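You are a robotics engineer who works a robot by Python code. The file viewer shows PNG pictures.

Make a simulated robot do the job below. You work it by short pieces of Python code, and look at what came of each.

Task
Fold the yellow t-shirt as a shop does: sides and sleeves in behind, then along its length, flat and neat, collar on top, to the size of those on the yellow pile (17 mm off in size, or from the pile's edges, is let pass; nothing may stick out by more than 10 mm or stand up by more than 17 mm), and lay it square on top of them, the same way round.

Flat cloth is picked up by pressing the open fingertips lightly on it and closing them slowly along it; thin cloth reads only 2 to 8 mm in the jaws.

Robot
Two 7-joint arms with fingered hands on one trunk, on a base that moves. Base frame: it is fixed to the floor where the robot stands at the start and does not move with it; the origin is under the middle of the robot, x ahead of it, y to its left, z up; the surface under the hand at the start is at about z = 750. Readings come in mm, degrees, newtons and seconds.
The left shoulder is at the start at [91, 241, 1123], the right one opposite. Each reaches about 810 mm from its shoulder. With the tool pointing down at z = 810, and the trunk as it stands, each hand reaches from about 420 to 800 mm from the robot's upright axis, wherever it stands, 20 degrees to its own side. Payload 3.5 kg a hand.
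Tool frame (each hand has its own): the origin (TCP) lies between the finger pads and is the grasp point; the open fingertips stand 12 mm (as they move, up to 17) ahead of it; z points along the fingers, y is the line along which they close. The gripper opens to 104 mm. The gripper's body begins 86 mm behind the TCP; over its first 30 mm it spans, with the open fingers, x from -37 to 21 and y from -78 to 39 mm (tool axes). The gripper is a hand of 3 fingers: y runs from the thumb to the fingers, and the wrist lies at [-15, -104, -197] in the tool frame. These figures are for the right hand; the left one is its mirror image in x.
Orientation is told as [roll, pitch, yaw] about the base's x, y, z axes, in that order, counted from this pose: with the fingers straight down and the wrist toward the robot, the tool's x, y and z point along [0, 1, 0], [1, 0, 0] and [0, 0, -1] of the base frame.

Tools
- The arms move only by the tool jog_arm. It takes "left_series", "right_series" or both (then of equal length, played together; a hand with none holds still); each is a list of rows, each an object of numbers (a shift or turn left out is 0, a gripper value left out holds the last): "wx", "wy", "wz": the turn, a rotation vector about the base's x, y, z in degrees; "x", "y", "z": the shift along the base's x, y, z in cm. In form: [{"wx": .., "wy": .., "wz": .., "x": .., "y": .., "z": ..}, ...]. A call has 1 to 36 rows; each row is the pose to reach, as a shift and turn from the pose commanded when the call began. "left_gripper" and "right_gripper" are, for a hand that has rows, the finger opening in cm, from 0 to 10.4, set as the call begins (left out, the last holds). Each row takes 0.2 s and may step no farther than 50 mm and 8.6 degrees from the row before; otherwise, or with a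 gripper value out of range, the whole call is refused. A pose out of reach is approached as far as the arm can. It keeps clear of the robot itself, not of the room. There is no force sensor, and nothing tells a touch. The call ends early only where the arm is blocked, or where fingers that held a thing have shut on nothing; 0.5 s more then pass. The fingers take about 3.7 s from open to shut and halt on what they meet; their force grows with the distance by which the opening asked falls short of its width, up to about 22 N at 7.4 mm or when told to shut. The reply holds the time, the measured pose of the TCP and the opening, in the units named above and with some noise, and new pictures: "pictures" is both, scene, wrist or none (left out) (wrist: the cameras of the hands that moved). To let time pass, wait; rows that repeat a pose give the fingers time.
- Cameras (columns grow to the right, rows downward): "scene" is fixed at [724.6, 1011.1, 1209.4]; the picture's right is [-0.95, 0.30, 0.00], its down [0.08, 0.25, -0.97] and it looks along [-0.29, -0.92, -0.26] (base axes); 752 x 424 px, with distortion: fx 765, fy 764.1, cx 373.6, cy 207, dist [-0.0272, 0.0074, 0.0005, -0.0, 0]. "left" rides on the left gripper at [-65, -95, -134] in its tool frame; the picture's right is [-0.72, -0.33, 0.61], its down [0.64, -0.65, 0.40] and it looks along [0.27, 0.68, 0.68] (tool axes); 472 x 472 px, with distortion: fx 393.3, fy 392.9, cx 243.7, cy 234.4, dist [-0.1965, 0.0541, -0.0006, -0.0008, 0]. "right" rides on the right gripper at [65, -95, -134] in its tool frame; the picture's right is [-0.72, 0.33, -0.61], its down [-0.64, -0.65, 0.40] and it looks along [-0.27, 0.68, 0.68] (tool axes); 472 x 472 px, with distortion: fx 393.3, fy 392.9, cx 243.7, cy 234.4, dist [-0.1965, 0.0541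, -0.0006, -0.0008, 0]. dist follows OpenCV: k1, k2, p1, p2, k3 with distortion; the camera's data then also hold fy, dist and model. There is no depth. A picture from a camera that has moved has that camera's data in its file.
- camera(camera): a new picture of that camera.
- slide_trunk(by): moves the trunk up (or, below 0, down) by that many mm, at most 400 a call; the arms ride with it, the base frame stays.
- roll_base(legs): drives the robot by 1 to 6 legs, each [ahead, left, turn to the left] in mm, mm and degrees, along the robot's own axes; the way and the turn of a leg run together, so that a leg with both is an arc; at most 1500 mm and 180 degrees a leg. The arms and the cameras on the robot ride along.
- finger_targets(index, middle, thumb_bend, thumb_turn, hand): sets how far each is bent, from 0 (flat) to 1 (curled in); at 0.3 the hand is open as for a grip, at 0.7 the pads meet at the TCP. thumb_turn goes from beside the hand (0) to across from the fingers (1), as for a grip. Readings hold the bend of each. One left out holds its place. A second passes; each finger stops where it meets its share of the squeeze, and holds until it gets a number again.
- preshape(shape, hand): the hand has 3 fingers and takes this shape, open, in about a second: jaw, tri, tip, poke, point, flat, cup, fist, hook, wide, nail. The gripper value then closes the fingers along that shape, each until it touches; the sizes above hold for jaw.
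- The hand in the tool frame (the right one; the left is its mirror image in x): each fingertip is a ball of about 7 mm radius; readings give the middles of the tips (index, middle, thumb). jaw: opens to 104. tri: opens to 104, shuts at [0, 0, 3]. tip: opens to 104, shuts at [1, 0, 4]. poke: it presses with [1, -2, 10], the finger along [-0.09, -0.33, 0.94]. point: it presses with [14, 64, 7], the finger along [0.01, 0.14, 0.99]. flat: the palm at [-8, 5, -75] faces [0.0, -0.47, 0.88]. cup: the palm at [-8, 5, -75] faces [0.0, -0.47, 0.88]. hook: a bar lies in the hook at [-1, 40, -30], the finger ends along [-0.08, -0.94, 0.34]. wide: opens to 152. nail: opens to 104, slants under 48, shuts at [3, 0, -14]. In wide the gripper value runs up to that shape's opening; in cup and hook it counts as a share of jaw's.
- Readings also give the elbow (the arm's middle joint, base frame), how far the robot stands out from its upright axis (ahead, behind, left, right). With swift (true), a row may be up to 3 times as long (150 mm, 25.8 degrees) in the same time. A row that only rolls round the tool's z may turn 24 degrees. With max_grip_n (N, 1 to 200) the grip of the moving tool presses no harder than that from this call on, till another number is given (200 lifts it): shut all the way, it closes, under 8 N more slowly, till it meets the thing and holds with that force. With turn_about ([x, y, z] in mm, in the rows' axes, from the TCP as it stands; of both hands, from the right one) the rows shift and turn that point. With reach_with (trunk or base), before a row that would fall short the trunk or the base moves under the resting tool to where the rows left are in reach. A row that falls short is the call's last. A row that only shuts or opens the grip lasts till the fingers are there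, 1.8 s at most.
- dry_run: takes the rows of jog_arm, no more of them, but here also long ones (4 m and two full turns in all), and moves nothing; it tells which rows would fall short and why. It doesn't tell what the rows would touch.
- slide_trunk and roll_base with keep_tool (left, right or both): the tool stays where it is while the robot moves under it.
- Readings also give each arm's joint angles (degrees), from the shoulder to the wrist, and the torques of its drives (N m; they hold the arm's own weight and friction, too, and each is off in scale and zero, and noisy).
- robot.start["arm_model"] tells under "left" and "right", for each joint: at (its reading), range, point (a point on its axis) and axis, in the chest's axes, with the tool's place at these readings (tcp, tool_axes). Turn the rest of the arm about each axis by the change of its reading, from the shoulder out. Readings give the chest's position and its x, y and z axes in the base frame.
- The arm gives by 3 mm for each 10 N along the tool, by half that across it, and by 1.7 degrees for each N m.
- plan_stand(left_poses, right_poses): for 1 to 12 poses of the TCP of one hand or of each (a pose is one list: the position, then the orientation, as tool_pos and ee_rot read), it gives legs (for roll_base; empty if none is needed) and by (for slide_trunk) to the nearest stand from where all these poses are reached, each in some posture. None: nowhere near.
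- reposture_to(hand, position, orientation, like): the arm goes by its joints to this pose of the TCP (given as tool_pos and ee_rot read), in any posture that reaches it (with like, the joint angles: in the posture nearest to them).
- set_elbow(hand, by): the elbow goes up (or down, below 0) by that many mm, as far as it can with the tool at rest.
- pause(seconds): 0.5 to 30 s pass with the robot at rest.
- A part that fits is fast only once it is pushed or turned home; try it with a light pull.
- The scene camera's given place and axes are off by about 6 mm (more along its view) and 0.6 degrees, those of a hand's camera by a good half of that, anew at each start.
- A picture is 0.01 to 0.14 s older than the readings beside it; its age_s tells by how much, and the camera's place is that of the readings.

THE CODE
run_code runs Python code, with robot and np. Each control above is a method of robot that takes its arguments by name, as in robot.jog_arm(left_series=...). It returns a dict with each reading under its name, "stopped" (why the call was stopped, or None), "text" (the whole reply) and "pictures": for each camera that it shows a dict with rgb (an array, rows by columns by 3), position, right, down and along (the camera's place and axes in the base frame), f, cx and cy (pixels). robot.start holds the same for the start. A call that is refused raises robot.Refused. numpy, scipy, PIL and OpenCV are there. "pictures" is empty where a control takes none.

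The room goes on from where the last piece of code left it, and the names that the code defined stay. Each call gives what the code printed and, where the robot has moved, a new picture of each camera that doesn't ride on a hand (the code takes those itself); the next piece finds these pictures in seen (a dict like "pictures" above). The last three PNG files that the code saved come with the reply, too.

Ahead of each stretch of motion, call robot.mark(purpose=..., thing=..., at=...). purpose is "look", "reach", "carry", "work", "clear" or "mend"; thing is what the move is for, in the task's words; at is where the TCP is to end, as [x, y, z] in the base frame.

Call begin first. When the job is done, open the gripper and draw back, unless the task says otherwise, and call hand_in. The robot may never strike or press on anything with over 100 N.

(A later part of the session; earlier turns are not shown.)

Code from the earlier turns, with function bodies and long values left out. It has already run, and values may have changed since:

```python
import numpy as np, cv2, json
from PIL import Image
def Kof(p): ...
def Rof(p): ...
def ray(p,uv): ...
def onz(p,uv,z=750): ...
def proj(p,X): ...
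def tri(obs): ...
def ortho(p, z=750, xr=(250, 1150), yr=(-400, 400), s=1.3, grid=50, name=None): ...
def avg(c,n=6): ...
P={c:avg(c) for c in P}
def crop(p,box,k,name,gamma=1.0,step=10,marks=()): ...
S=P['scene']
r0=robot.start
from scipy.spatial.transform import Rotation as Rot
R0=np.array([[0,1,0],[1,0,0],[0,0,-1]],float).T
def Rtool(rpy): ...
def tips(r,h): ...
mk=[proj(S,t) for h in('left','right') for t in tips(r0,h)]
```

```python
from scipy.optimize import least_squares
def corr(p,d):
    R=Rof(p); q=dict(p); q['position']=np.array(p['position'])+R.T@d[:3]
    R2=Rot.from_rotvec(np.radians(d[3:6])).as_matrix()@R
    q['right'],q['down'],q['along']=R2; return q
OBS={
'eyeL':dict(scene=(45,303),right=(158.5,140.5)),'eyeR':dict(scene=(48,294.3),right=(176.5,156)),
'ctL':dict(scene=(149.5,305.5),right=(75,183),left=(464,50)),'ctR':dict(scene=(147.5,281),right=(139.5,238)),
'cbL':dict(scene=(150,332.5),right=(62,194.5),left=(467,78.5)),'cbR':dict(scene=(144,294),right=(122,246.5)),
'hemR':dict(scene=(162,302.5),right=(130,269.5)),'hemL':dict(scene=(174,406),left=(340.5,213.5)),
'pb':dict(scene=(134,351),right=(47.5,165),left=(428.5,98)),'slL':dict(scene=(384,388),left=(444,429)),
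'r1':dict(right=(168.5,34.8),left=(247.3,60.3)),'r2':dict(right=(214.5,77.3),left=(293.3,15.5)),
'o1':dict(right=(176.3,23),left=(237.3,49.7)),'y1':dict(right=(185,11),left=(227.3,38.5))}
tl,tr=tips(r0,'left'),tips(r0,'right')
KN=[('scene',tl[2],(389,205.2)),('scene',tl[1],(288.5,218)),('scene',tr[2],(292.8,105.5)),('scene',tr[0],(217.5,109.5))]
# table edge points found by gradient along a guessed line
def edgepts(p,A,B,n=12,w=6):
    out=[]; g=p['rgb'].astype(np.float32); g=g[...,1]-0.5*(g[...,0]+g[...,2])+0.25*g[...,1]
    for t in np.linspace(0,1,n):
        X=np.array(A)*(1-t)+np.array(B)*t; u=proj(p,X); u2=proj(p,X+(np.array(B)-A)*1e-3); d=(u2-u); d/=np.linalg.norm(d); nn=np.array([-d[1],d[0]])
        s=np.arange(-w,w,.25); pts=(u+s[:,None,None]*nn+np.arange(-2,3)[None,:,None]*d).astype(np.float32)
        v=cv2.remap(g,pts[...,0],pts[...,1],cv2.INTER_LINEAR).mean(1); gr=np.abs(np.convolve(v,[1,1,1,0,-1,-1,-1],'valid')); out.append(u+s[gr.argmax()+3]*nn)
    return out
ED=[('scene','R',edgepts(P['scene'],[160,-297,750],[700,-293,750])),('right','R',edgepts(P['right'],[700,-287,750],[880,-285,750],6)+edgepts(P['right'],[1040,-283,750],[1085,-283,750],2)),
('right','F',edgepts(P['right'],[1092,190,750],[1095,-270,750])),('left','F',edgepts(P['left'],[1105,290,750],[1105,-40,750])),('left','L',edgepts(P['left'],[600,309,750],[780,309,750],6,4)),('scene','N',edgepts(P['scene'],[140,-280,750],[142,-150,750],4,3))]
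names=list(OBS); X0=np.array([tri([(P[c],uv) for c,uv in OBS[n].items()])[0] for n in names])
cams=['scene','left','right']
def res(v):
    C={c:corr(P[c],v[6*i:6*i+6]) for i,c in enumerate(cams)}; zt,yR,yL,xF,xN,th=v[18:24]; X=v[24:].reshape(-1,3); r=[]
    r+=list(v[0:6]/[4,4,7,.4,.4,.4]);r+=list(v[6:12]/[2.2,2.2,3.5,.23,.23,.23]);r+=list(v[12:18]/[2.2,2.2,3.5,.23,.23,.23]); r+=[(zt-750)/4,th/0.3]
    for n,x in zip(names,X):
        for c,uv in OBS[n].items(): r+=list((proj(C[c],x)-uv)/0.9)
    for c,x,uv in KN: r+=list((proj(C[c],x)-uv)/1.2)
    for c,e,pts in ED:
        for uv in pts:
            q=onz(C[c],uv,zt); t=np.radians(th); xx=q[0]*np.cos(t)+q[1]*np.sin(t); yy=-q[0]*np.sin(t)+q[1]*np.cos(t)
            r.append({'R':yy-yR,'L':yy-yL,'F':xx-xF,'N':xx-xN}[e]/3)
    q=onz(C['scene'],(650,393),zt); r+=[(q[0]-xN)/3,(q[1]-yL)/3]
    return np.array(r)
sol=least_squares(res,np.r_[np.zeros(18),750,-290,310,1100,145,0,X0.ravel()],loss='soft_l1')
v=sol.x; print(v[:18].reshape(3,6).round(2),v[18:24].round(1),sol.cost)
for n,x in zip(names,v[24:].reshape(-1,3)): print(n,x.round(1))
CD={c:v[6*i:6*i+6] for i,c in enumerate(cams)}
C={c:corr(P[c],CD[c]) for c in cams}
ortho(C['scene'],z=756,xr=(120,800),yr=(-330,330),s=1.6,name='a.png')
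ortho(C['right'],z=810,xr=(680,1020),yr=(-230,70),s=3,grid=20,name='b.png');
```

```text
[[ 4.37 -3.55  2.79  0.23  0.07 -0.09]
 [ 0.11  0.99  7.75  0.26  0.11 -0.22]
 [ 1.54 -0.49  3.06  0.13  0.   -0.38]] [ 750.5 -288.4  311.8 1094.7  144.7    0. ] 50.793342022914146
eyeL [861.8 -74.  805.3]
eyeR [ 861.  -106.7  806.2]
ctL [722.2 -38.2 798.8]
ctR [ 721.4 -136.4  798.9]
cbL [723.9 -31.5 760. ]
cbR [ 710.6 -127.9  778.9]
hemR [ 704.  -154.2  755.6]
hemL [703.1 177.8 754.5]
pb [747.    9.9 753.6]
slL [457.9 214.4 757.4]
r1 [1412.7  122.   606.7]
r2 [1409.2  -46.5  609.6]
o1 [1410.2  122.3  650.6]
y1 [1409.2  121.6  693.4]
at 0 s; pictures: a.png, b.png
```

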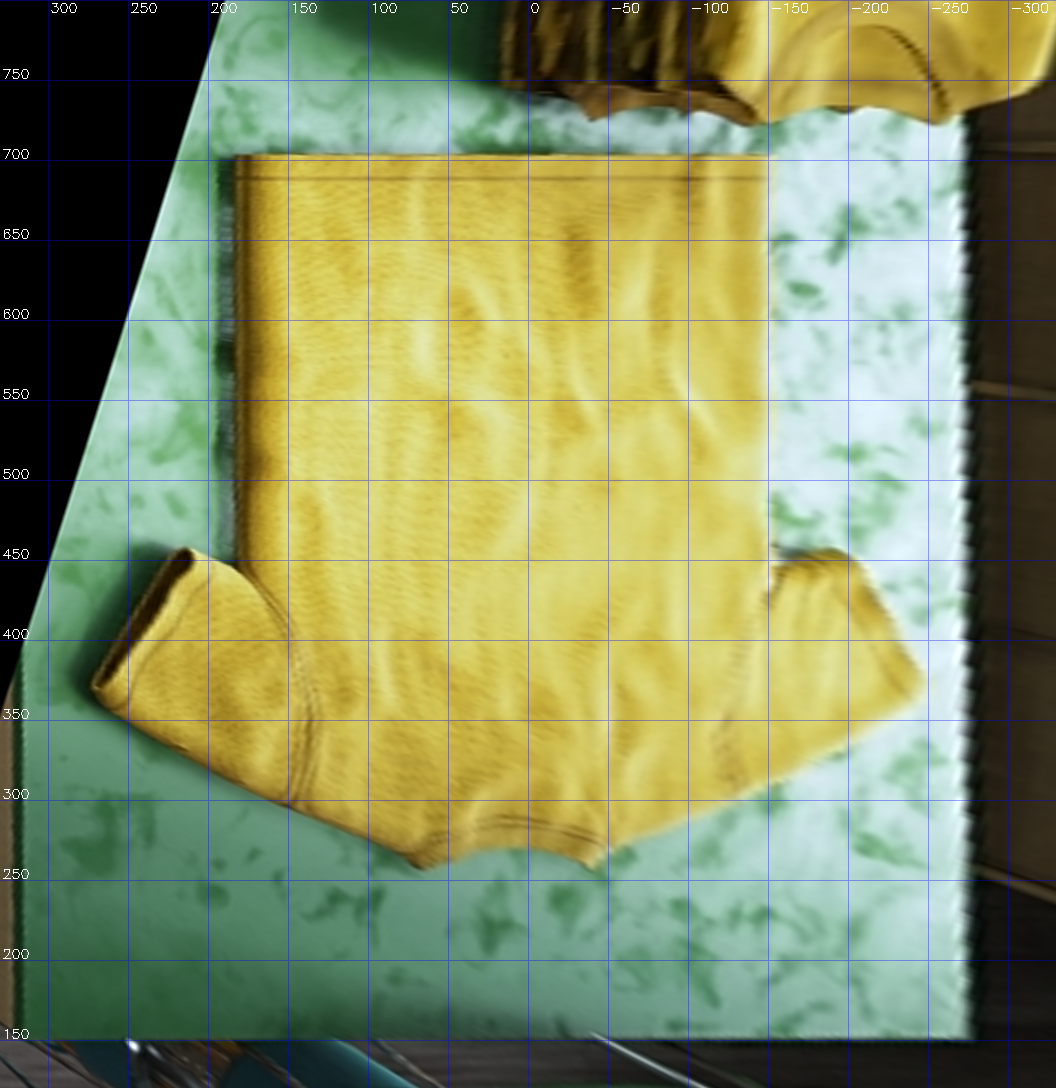

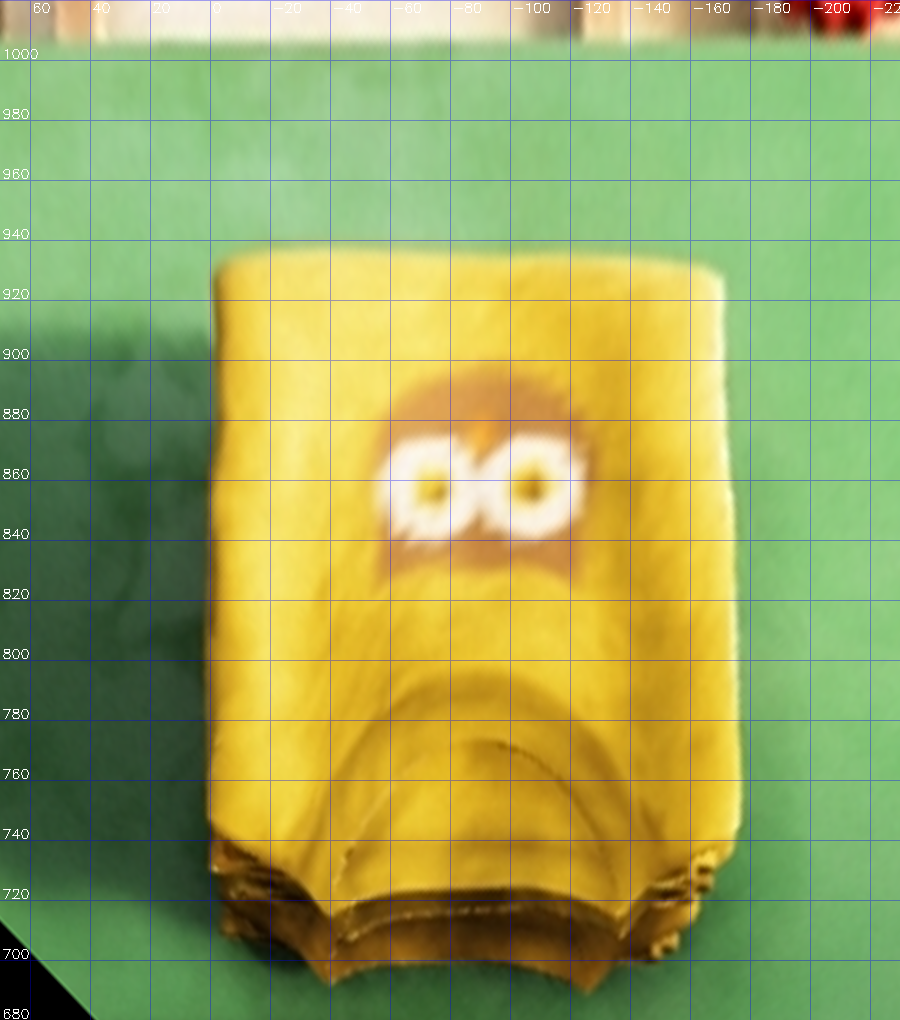

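```python
OBS.pop('cbR'); OBS['cbL'].pop('scene')
names=list(OBS); X0=np.array([tri([(P[c],uv) for c,uv in OBS[n].items()])[0] for n in names])
sol=least_squares(res,np.r_[np.zeros(18),750,-290,310,1100,145,0,X0.ravel()],loss='soft_l1')
v=sol.x; print(v[:18].reshape(3,6).round(2),v[18:24].round(1),sol.cost)
for n,x in zip(names,v[24:].reshape(-1,3)): print(n,x.round(1))
CD={c:v[6*i:6*i+6].copy() for i,c in enumerate(cams)}
C={c:corr(P[c],CD[c]) for c in cams}
AM=robot.start['arm_model']
def rotm(a,t):
    a=np.asarray(a,float); a=a/np.linalg.norm(a); K=np.array([[0,-a[2],a[1]],[a[2],0,-a[0]],[-a[1],a[0],0]]); return np.eye(3)+np.sin(t)*K+(1-np.cos(t))*K@K
def fk(h,q):
    m=AM[h]; R=np.eye(3); t=np.zeros(3); pts=[];ax=[]
    for i in range(7):
        p=np.array(m['point'][i]); pts.append(R@p+t); ax.append(R@np.array(m['axis'][i]))
        Ri=rotm(m['axis'][i],np.radians(q[i]-m['at'][i])); t=R@(p-Ri@p)+t; R=R@Ri
    return R@np.array(m['tcp'])+t, R@np.array(m['tool_axes']).T, np.array(pts), np.array(ax)
def chest_of(r): return np.array(r['chest position']),np.array(r['chest axes']).T
def ik(h,pos,Rt,chest,q0=None,w=0.02):
    cp,cR=chest; pc=cR.T@(np.array(pos)-cp); Rc=cR.T@Rt; m=AM[h]; lo,hi=np.array(m['range']).T
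    q0=np.clip(np.array(m['at'] if q0 is None else q0,float),lo+2.1,hi-2.1)
    def f(q):
        p,R,_,_=fk(h,q); return np.r_[p-pc,3*np.degrees(Rot.from_matrix(R@Rc.T).as_rotvec()),w*(q-q0)]
    s=least_squares(f,q0,bounds=(lo+2,hi-2),max_nfev=60); e=f(s.x)
    return s.x,np.linalg.norm(e[:3]),np.linalg.norm(e[3:6])/3
ch=chest_of(r0)
p,R,pts,ax=fk('left',r0['left_joint angles']); print(ch[0]+ch[1]@p,(ch[0]+pts@ch[1].T).round())
for poses in ([[695,165,760,0,0,0]],[[345,230,760,0,0,0]],[[350,-30,770,0,0,0]],[[940,-87,1050,0,0,0]]):
    print(poses,robot.plan_stand(left_poses=poses)['text'],'|',robot.plan_stand(right_poses=poses)['text'])
```

```text
[[ 4.99 -3.39  3.15  0.22  0.11 -0.11]
 [ 0.2   1.07  7.79  0.24  0.11 -0.23]
 [ 1.39 -0.4   2.03  0.16  0.   -0.42]] [ 750.7 -288.   311.9 1094.4  145.4    0. ] 36.5127668403283
eyeL [861.8 -73.9 805.3]
eyeR [ 861.  -106.7  806.2]
ctL [722.  -38.1 798.9]
ctR [ 721.2 -136.3  798.8]
cbL [722.4 -31.1 761.5]
hemR [ 703.8 -154.1  755.5]
hemL [703.1 177.7 754.5]
pb [746.8  10.  753.7]
slL [458.  214.4 757.4]
r1 [1411.9  121.7  607.3]
r2 [1408.7  -46.7  609.9]
o1 [1409.5  122.   651.1]
y1 [1408.6  121.3  693.9]
[510.5921198  213.40206795 988.67411174] [[  91.  174. 1123.]
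 [  91.  240. 1123.]
 [ 145.  311. 1106.]
 [ 294.  460. 1076.]
 [ 348.  393. 1112.]
 [ 406.  229. 1186.]
 [ 439.  229. 1142.]]
[[695, 165, 760, 0, 0, 0]] legs: []
by: -100.0 | legs: [[0.0, 0.0, 60.0]]
by: 0.0
[[345, 230, 760, 0, 0, 0]] legs: []
by: 100.0 | legs: [[0.0, 0.0, 15.0]]
by: 0.0
[[350, -30, 770, 0, 0, 0]] legs: []
by: 100.0 | legs: []
by: 0.0
[[940, -87, 1050, 0, 0, 0]] legs: [[450.0, -450.0, 0.0]]
by: 0.0 | legs: [[450.0, -450.0, 0.0], [0.0, 0.0, 60.0]]
by: 0.0
at 0 s; pictures: scene
```

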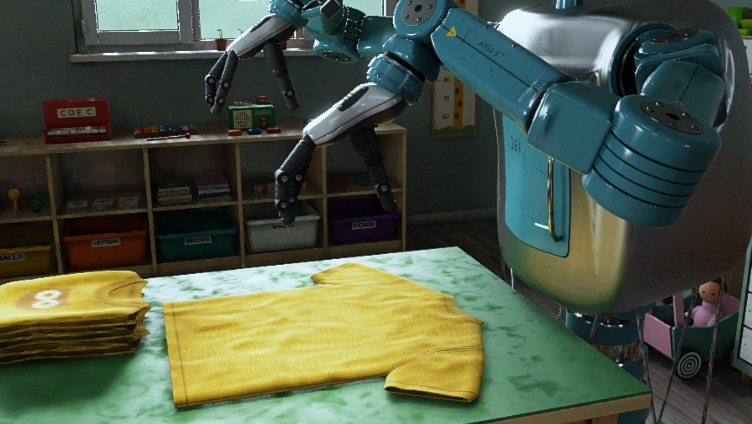

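```python
a=ortho(C['right'],z=0,xr=(-1200,2200),yr=(-1800,900),s=0.25,grid=300)
b=ortho(C['scene'],z=0,xr=(-1200,2200),yr=(-1800,900),s=0.25,grid=300)
Image.fromarray(np.hstack([a,b])).save('a.png')
for uv in [(600,315),(560,308),(512,270),(497,200)]:
    o,d=ray(C['scene'],uv); print(uv,[(o+d*(y-o[1])/d[1]).round() for y in (0,120)])
st=r0
def row(h,r,pos,R):
    d=(np.array(pos)-r[h+'_tool_pos'])/10; w=np.degrees(Rot.from_matrix(R@Rtool(r[h+'_ee_rot']).T).as_rotvec())
    return dict(x=d[0],y=d[1],z=d[2],wx=w[0],wy=w[1],wz=w[2])
def t(h,L):
    o=robot.dry_run(**{h+'_series':[row(h,st,p[:3],Rtool(p[3:])) for p in L]}); print(h,L,'\n  ',o['text'])
t('left',[[435,137,763,0,0,-25],[585,137,890,0,0,0],[735,137,775,0,-25,25]])
t('right',[[520,-145,763,0,0,0],[585,-145,820,0,0,0],[650,-145,775,0,-25,0]])
t('left',[[750,137,763,0,0,25],[600,137,890,0,0,0],[450,137,775,0,20,-25]])
t('right',[[665,-145,763,0,0,0],[600,-145,820,0,0,0],[535,-145,775,0,20,0]])
```

```text
(600, 315) [array([ 11.,   0., 707.]), array([ 95., 120., 767.])]
(560, 308) [array([ 88.,   0., 729.]), array([163., 120., 786.])]
(512, 270) [array([178.,   0., 804.]), array([242., 120., 853.])]
(497, 200) [array([209.,   0., 920.]), array([269., 120., 955.])]
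left [[435, 137, 763, 0, 0, -25], [585, 137, 890, 0, 0, 0], [735, 137, 775, 0, -25, 25]] 
   every row is in reach
left fingertips at the last pose, as now bent (base frame): [[786.0, 154.0, 797.0], [780.0, 170.0, 796.0], [687.0, 115.0, 748.0]]
right [[520, -145, 763, 0, 0, 0], [585, -145, 820, 0, 0, 0], [650, -145, 775, 0, -25, 0]] 
   every row is in reach
right fingertips at the last pose, as now bent (base frame): [[704.0, -139.0, 797.0], [705.0, -156.0, 796.0], [597.0, -145.0, 748.0]]
left [[750, 137, 763, 0, 0, 25], [600, 137, 890, 0, 0, 0], [450, 137, 775, 0, 20, -25]] 
   left hand would fall short: row 1 (row 1: the arm is stretched; short by 13.0 mm and 1.0 degrees; another posture of the arm reaches the last pose; with reach_with the robot looks for a place from which the rows are in reach)
left fingertips at the last pose, as now bent (base frame): [[496.0, 109.0, 752.0], [504.0, 124.0, 751.0], [399.0, 161.0, 793.0]]
right [[665, -145, 763, 0, 0, 0], [600, -145, 820, 0, 0, 0], [535, -145, 775, 0, 20, 0]] 
   every row is in reach
right fingertips at the last pose, as now bent (base frame): [[588.0, -139.0, 752.0], [589.0, -156.0, 751.0], [479.0, -145.0, 793.0]]
at 0 s; pictures: scene, a.png
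```

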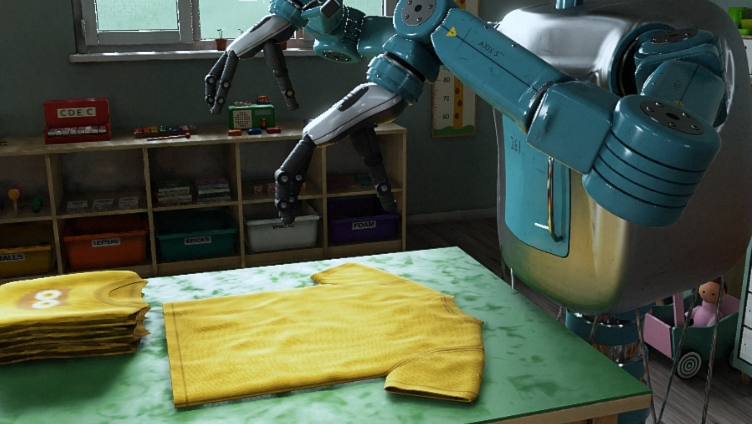

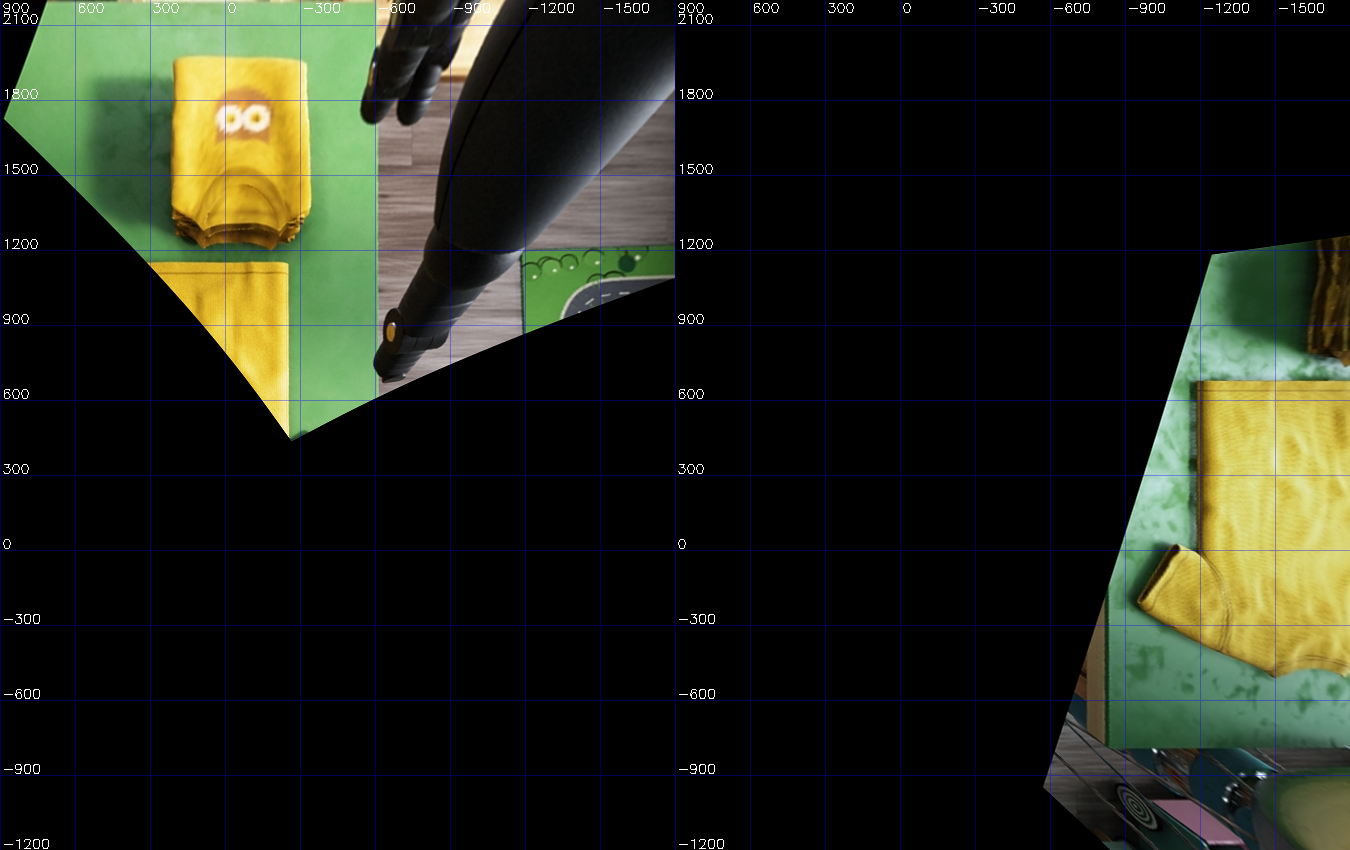

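```python
def brief(r):
    for k in ('t','stopped','left_tool_pos','left_ee_rot','left_opening','right_tool_pos','right_ee_rot','right_opening','robot x, y, heading','chest position'):
        if k in r: print(k,r[k],end='; ')
    print()
robot.mark(purpose='reach',thing='yellow t-shirt',at=[393,-220,763])
st=robot.roll_base(legs=[[-300,-240,0],[160,-490,45]]); brief(st)
V1={c:avg(c,3) for c in('left','right')}
Image.fromarray(np.hstack([V1['left']['rgb'],V1['right']['rgb']])).resize((1416,708)).save('a.png')
```

```text
t 5.3; stopped None; left_tool_pos [235.9, -109.4, 988.4]; left_ee_rot [0.0, 0.0, 45.1]; left_opening 103.8; right_tool_pos [525.3, -352.5, 1055.4]; right_ee_rot [-0.1, 0.0, 45.3]; right_opening 103.5; robot x, y, heading [27.3, -623.2, 45.0]; chest position [77.3, -570.9, 1127.2];
at 5 s; pictures: scene, a.png
```

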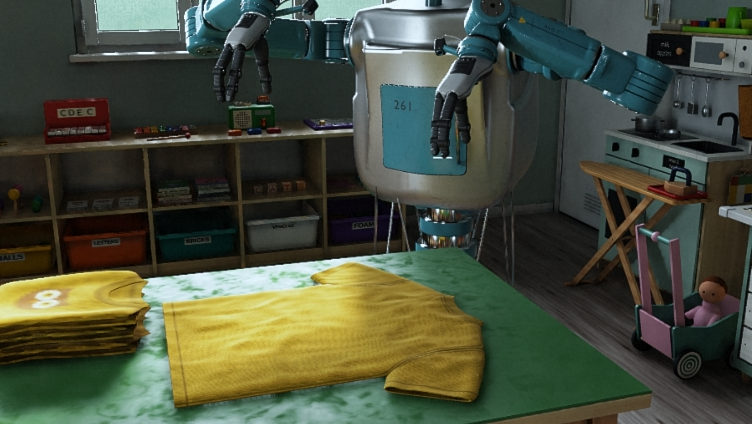

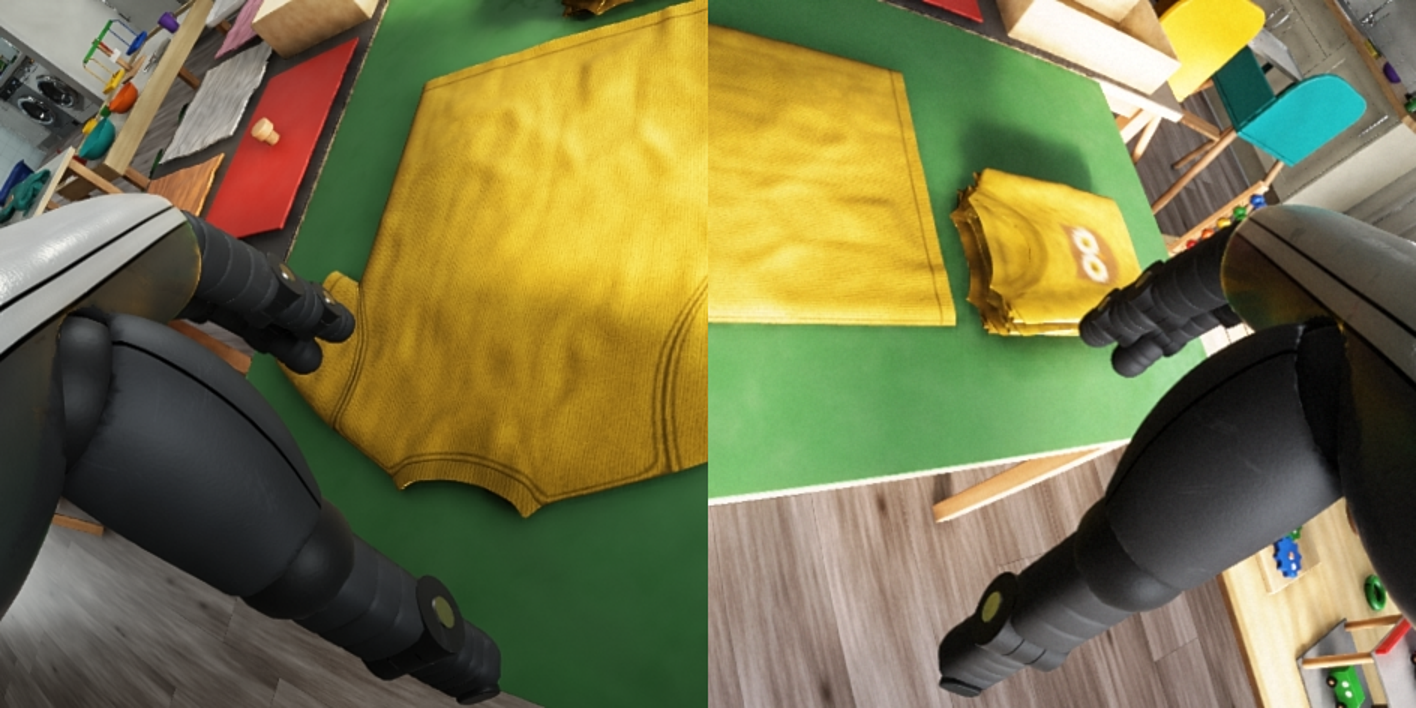

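```python
def leg_to(r,x,y,hd):
    x0,y0,h0=r['robot x, y, heading']; th=np.radians(hd-h0); c,s=np.cos(np.radians(h0)),np.sin(np.radians(h0))
    d=np.array([c*(x-x0)+s*(y-y0),-s*(x-x0)+c*(y-y0)])
    if abs(th)>1e-4:
        A=np.array([[np.sin(th),-(1-np.cos(th))],[1-np.cos(th),np.sin(th)]])/th; d=np.linalg.solve(A,d)
    return [float(d[0]),float(d[1]),float(hd-h0)]
st1=st
st=robot.roll_base(legs=[leg_to(st,530,-660,90)]); brief(st)
V2={c:avg(c,3) for c in('left','right','scene')}
Image.fromarray(np.hstack([V2['left']['rgb'],V2['right']['rgb']])).resize((1416,708)).save('a.png')
kw=dict(z=755,xr=(120,1000),yr=(-330,330),s=1.1)
Image.fromarray(np.hstack([ortho(corr(V1[c],CD[c]),**kw) for c in('left','right')])).save('b.png')
Image.fromarray(np.hstack([ortho(corr(V2[c],CD[c]),**kw) for c in('left','right')])).save('c.png')
```

```text
t 8.4; stopped None; left_tool_pos [301.0, -146.6, 988.5]; left_ee_rot [0.0, 0.0, 90.8]; left_opening 103.8; right_tool_pos [677.1, -109.3, 1055.6]; right_ee_rot [-0.1, 0.0, 91.0]; right_opening 103.5; robot x, y, heading [515.5, -654.4, 91.0]; chest position [520.4, -582.4, 1127.2];
at 8 s; pictures: scene, a.png, b.png, c.png
```

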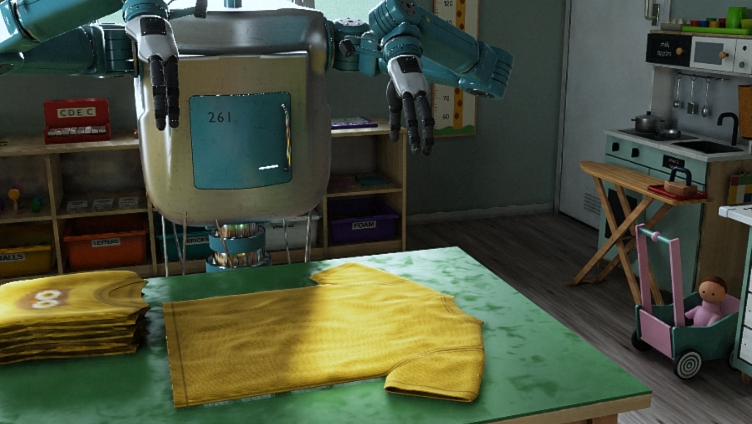

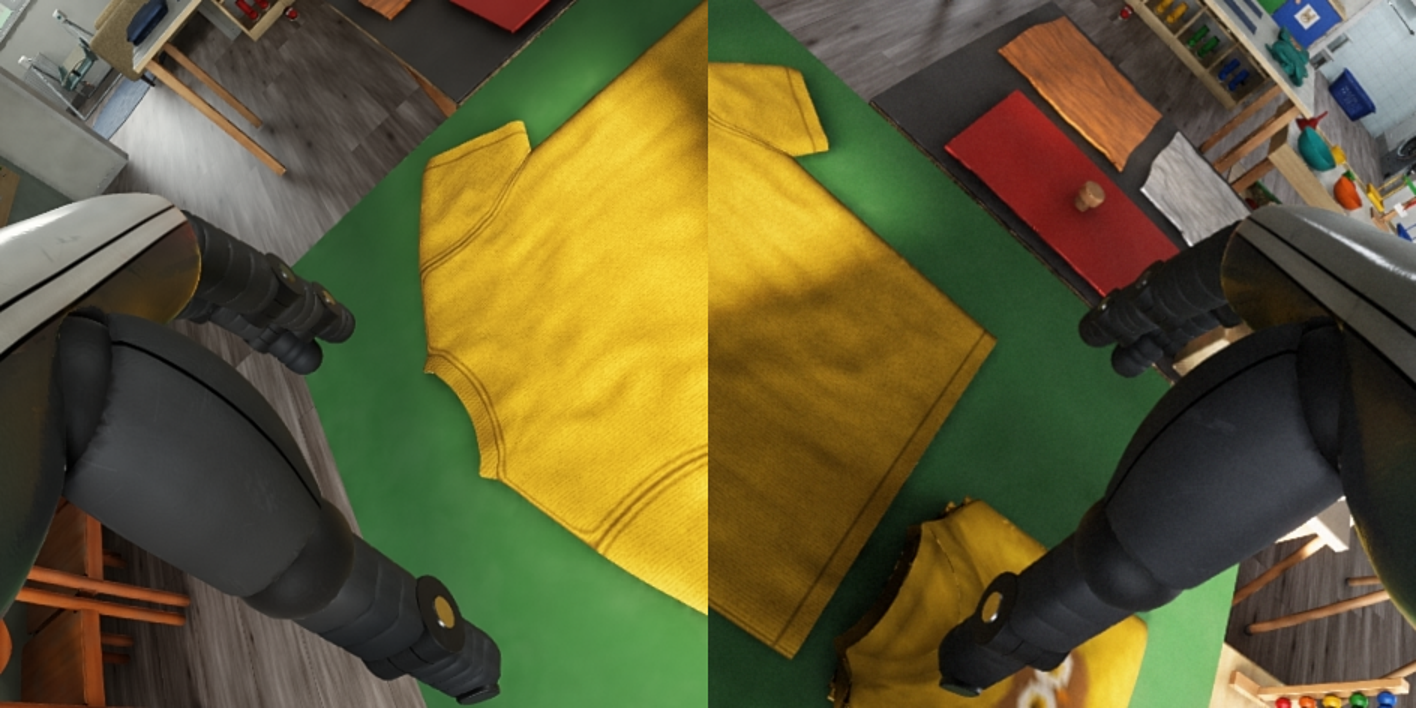

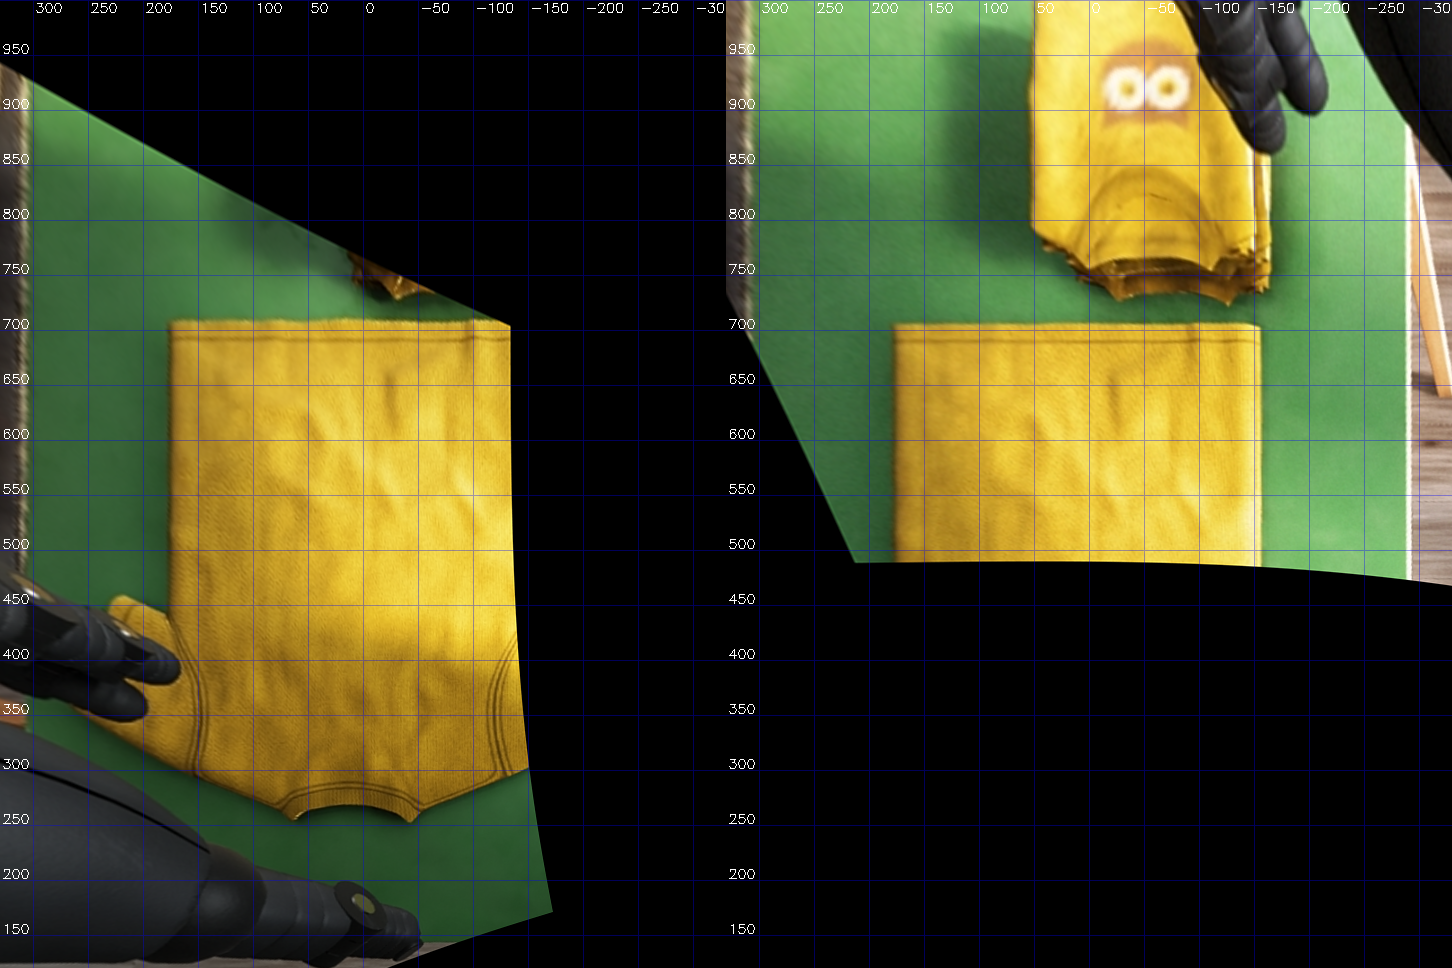

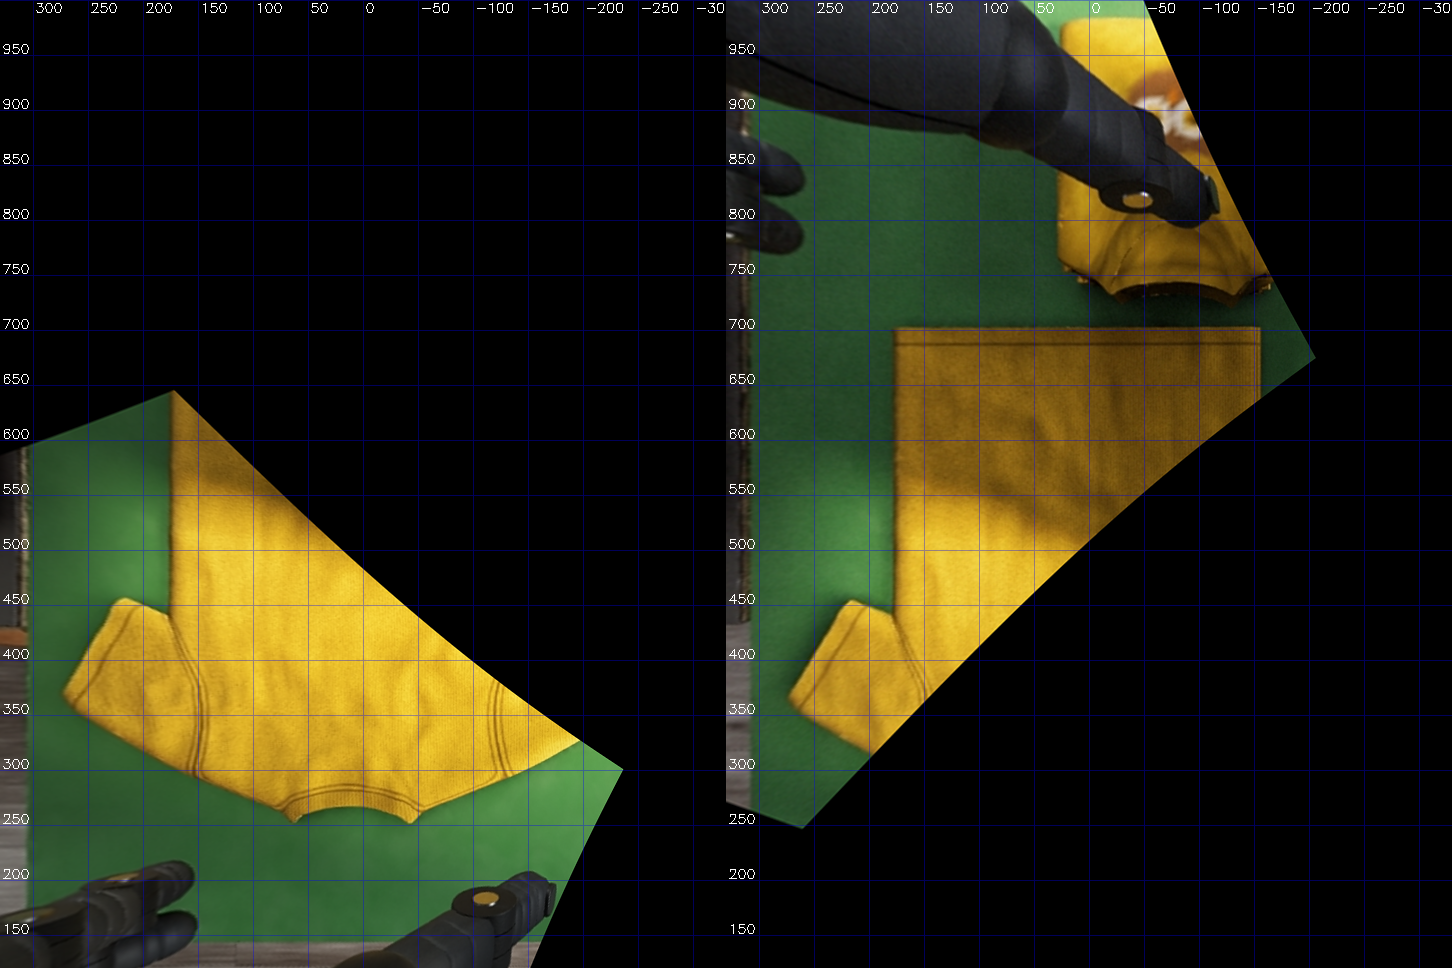

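```python
from scipy.spatial.transform import Slerp
def Rh(yaw,tilt=0,side=0):
    # tilt>0: fingertips lean toward the fingers' side (forward); side: roll about the closing line
    return Rot.from_euler('z',yaw,degrees=True).as_matrix()@Rot.from_euler('y',-tilt,degrees=True).as_matrix()@Rot.from_euler('x',side,degrees=True).as_matrix()@R0
CMD={}
def sync(r):
    for h in('left','right'): CMD[h]=(np.array(r[h+'_tool_pos'],float),Rtool(r[h+'_ee_rot']))
sync(st)
def mkrows(h,poses):
    p0,Rc=CMD[h]; out=[]
    for p,R in poses:
        d=(np.array(p)-p0)/10; w=np.degrees(Rot.from_matrix(R@Rc.T).as_rotvec())
        out.append(dict(x=float(d[0]),y=float(d[1]),z=float(d[2]),wx=float(w[0]),wy=float(w[1]),wz=float(w[2])))
    return out
def seg(a,b,n,ease=True):
    s=Slerp([0,1],Rot.from_matrix([a[1],b[1]])); out=[]
    for i in range(1,n+1):
        u=i/n
        if ease: u=0.5*u+0.5*(3*u*u-2*u**3)
        out.append((np.array(a[0])*(1-u)+np.array(b[0])*u,s(min(u,1)).as_matrix()))
    return out
def spl(keys,n,ts=None):
    from scipy.interpolate import PchipInterpolator
    Pp=np.array([k[0] for k in keys],float); Rs=Rot.from_matrix([k[1] for k in keys])
    if ts is None:
        d=np.linalg.norm(np.diff(Pp,axis=0),axis=1)/45; a=np.degrees((Rs[1:]*Rs[:-1].inv()).magnitude())/8
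        ts=np.r_[0,np.cumsum(np.maximum(np.maximum(d,a),1e-3))]
    ts=np.array(ts,float)/ts[-1]; f=PchipInterpolator(ts,Pp); s=Slerp(ts,Rs); out=[]
    for i in range(1,n+1):
        u=i/n; u=min(1,0.6*u+0.4*(3*u*u-2*u**3)); out.append((f(u),s(u).as_matrix()))
    return out
def dry(L=None,R=None):
    kw={}
    if L: kw['left_series']=mkrows('left',L)
    if R: kw['right_series']=mkrows('right',R)
    o=robot.dry_run(**kw); print(o['text']); return o
LOG=[]
def go(L=None,R=None,gl=None,gr=None,**kw):
    global st
    if L: kw['left_series']=mkrows('left',L)
    if R: kw['right_series']=mkrows('right',R)
    if gl is not None: kw['left_gripper']=gl/10
    if gr is not None: kw['right_gripper']=gr/10
    st=robot.jog_arm(**kw); LOG.append(st)
    if L: CMD['left']=(np.array(L[-1][0],float),L[-1][1])
    if R: CMD['right']=(np.array(R[-1][0],float),R[-1][1])
    brief(st)
    for h,s in(('left',L),('right',R)):
        if s: print(' ',h,'err',(np.array(st[h+'_tool_pos'])-CMD[h][0]).round(1),'tips',tips(st,h).round(1).tolist(),'tool',st[h+'_fingertips'],'q',st[h+'_joint angles'])
    if st['stopped'] or 'short' in st['text']: print(st['text'])
    return st
def cam(c,n=2): return corr(avg(c,n),CD[c])
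def wrists(name='w.png',k=1.5):
    V={c:cam(c) for c in('left','right')}
    Image.fromarray(np.hstack([V['left']['rgb'],V['right']['rgb']])).resize((int(944*k),int(472*k)),Image.BICUBIC).save(name); return V
L=[([383,-211,800],Rh(122)),([383,-211,766],Rh(122)),([379,-130,860],Rh(105)),([379,-60,870],Rh(90)),([379,10,830],Rh(75)),([379,47,775],Rh(58)),([379,47,775],Rh(58,-15))]
R=[([672,-139,800],Rh(90)),([672,-139,766],Rh(90)),([672,-110,795],Rh(90)),([672,-80,805],Rh(90)),([672,-55,795],Rh(90)),([672,-37,775],Rh(90)),([672,-37,775],Rh(90,-15))]
dry(L,R);
X,e=tri([(corr(V2['right'],CD['right']),((1090-708)/1.5,195/1.5)),(corr(V1['left'],CD['left']),(264/1.5,130/1.5))]); print('knob',X,e)
```

```text
left hand would fall short: row 7 (row 7: the arm is stretched; short by 0.0 mm and 5.0 degrees; the last pose is in reach with the trunk moved by -150.0 mm; with reach_with the robot looks for a place from which the rows are in reach)
left fingertips at the last pose, as now bent (base frame): [[414.0, 91.0, 757.0], [399.0, 100.0, 756.0], [349.0, -2.0, 788.0]]
right fingertips at the last pose, as now bent (base frame): [[666.0, 18.0, 757.0], [683.0, 19.0, 756.0], [672.0, -94.0, 788.0]]
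knob [690.78473412 432.42657263 785.02859604] [1.2, 1.2]
at 8 s; pictures: scene
```

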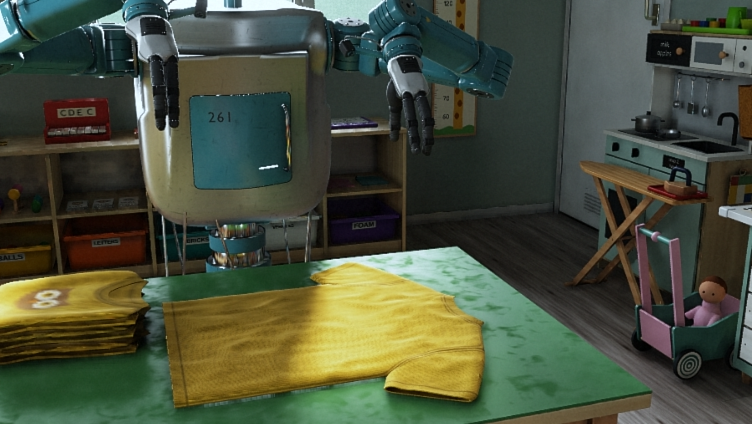

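```python
kw=dict(z=752,xr=(250,1300),yr=(250,850),s=0.8)
Image.fromarray(np.hstack([ortho(corr(V2['right'],CD['right']),**kw),ortho(corr(V1['left'],CD['left']),**kw),ortho(corr(V1['right'],CD['right']),**kw)])).save('a.png')
kw=dict(z=803,xr=(690,980),yr=(-210,40),s=2,grid=20)
Image.fromarray(np.hstack([ortho(C['right'],**kw),ortho(corr(V1['right'],CD['right']),**kw),ortho(corr(V2['right'],CD['right']),**kw)])).save('b.png')
```

```text
at 8 s; pictures: a.png, b.png
```

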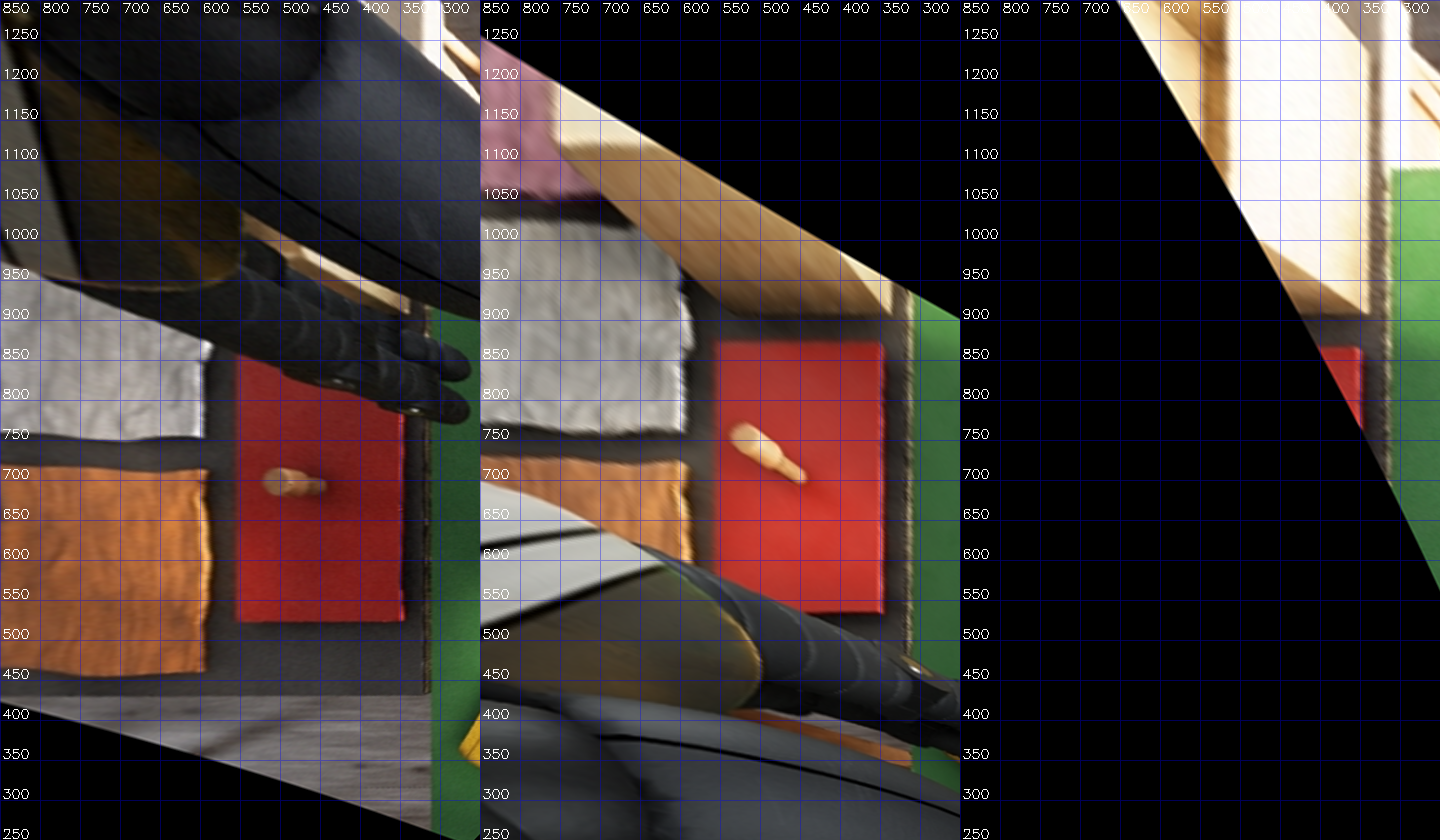

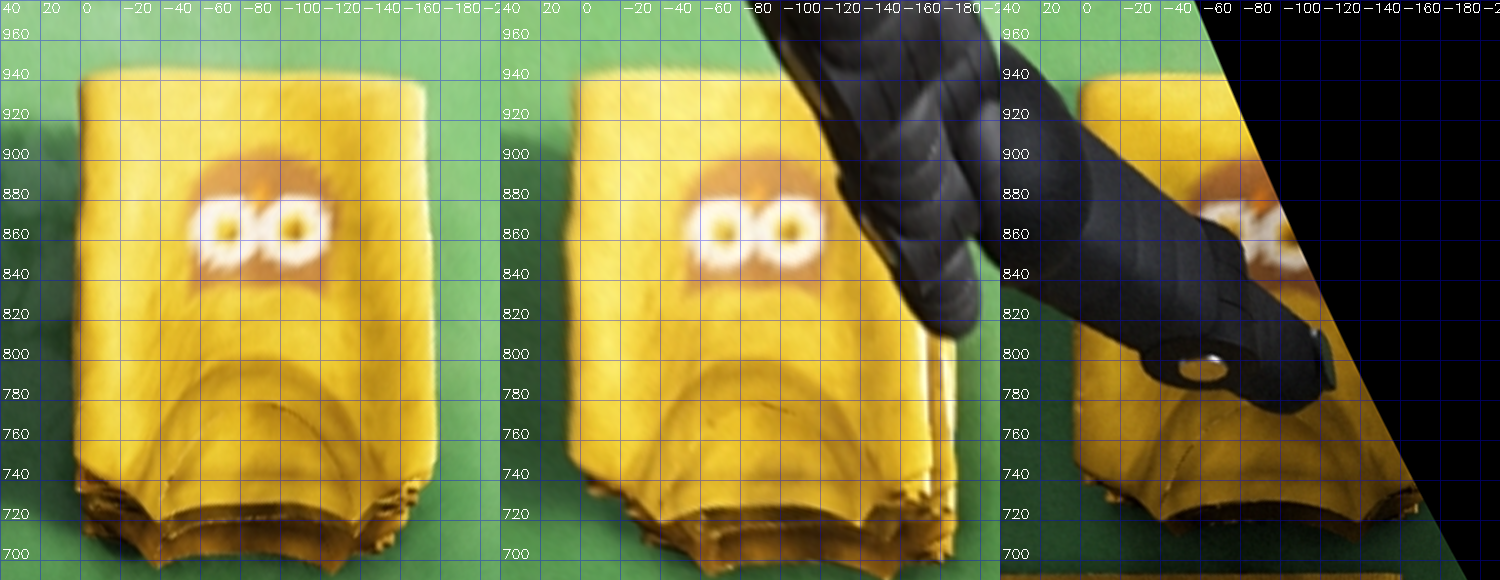

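```python
robot.mark(purpose='reach',thing='yellow t-shirt (near sleeve and hem corner)',at=[385,-213,780])
L=seg(CMD['left'],([385,-213,780],Rh(122,-2)),11)
R=seg(CMD['right'],([670,-139,780],Rh(90,-2)),11)
go(L,R,gl=40,gr=40,max_grip_n=10)
V=wrists()
Sx=cam('scene'); crop(Sx,(130,200,430,340),4,'a.png',0.8,marks=[proj(Sx,t) for h in('left','right') for t in tips(st,h)])
Image.fromarray(np.hstack([ortho(V['left'],z=755,xr=(300,520),yr=(-290,-110),s=3,grid=20),ortho(V['right'],z=755,xr=(540,760),yr=(-220,-40),s=3,grid=20)])).save('b.png')
```

```text
t 11.3; stopped None; left_tool_pos [385.6, -212.6, 780.0]; left_ee_rot [0.2, 2.0, 121.9]; left_opening 40.6; right_tool_pos [670.5, -138.8, 779.6]; right_ee_rot [-0.1, 2.2, 90.0]; right_opening 39.4; robot x, y, heading [515.9, -654.3, 91.0]; chest position [521.0, -582.0, 1126.6]; 
  left err [0.6 0.4 0. ] tips [[376.1, -186.9, 774.6], [362.1, -195.7, 775.3], [400.3, -237.1, 777.9]] tool [[-5.5, 27.0, 4.4], [11.0, 26.9, 3.8], [0.5, -28.5, 3.1]] q [61.0, 29.8, -77.2, 122.0, 21.6, -113.2, 106.0]
  right err [ 0.5  0.2 -0.4] tips [[664.6, -112.1, 774.7], [681.6, -111.4, 774.7], [669.9, -166.5, 778.5]] tool [[5.9, 26.9, 3.9], [-11.1, 27.6, 3.9], [0.6, -27.6, 2.2]] q [76.1, 42.9, -87.8, 114.9, 32.3, -76.0, 79.8]
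at 11 s; pictures: scene, w.png, a.png, b.png
```

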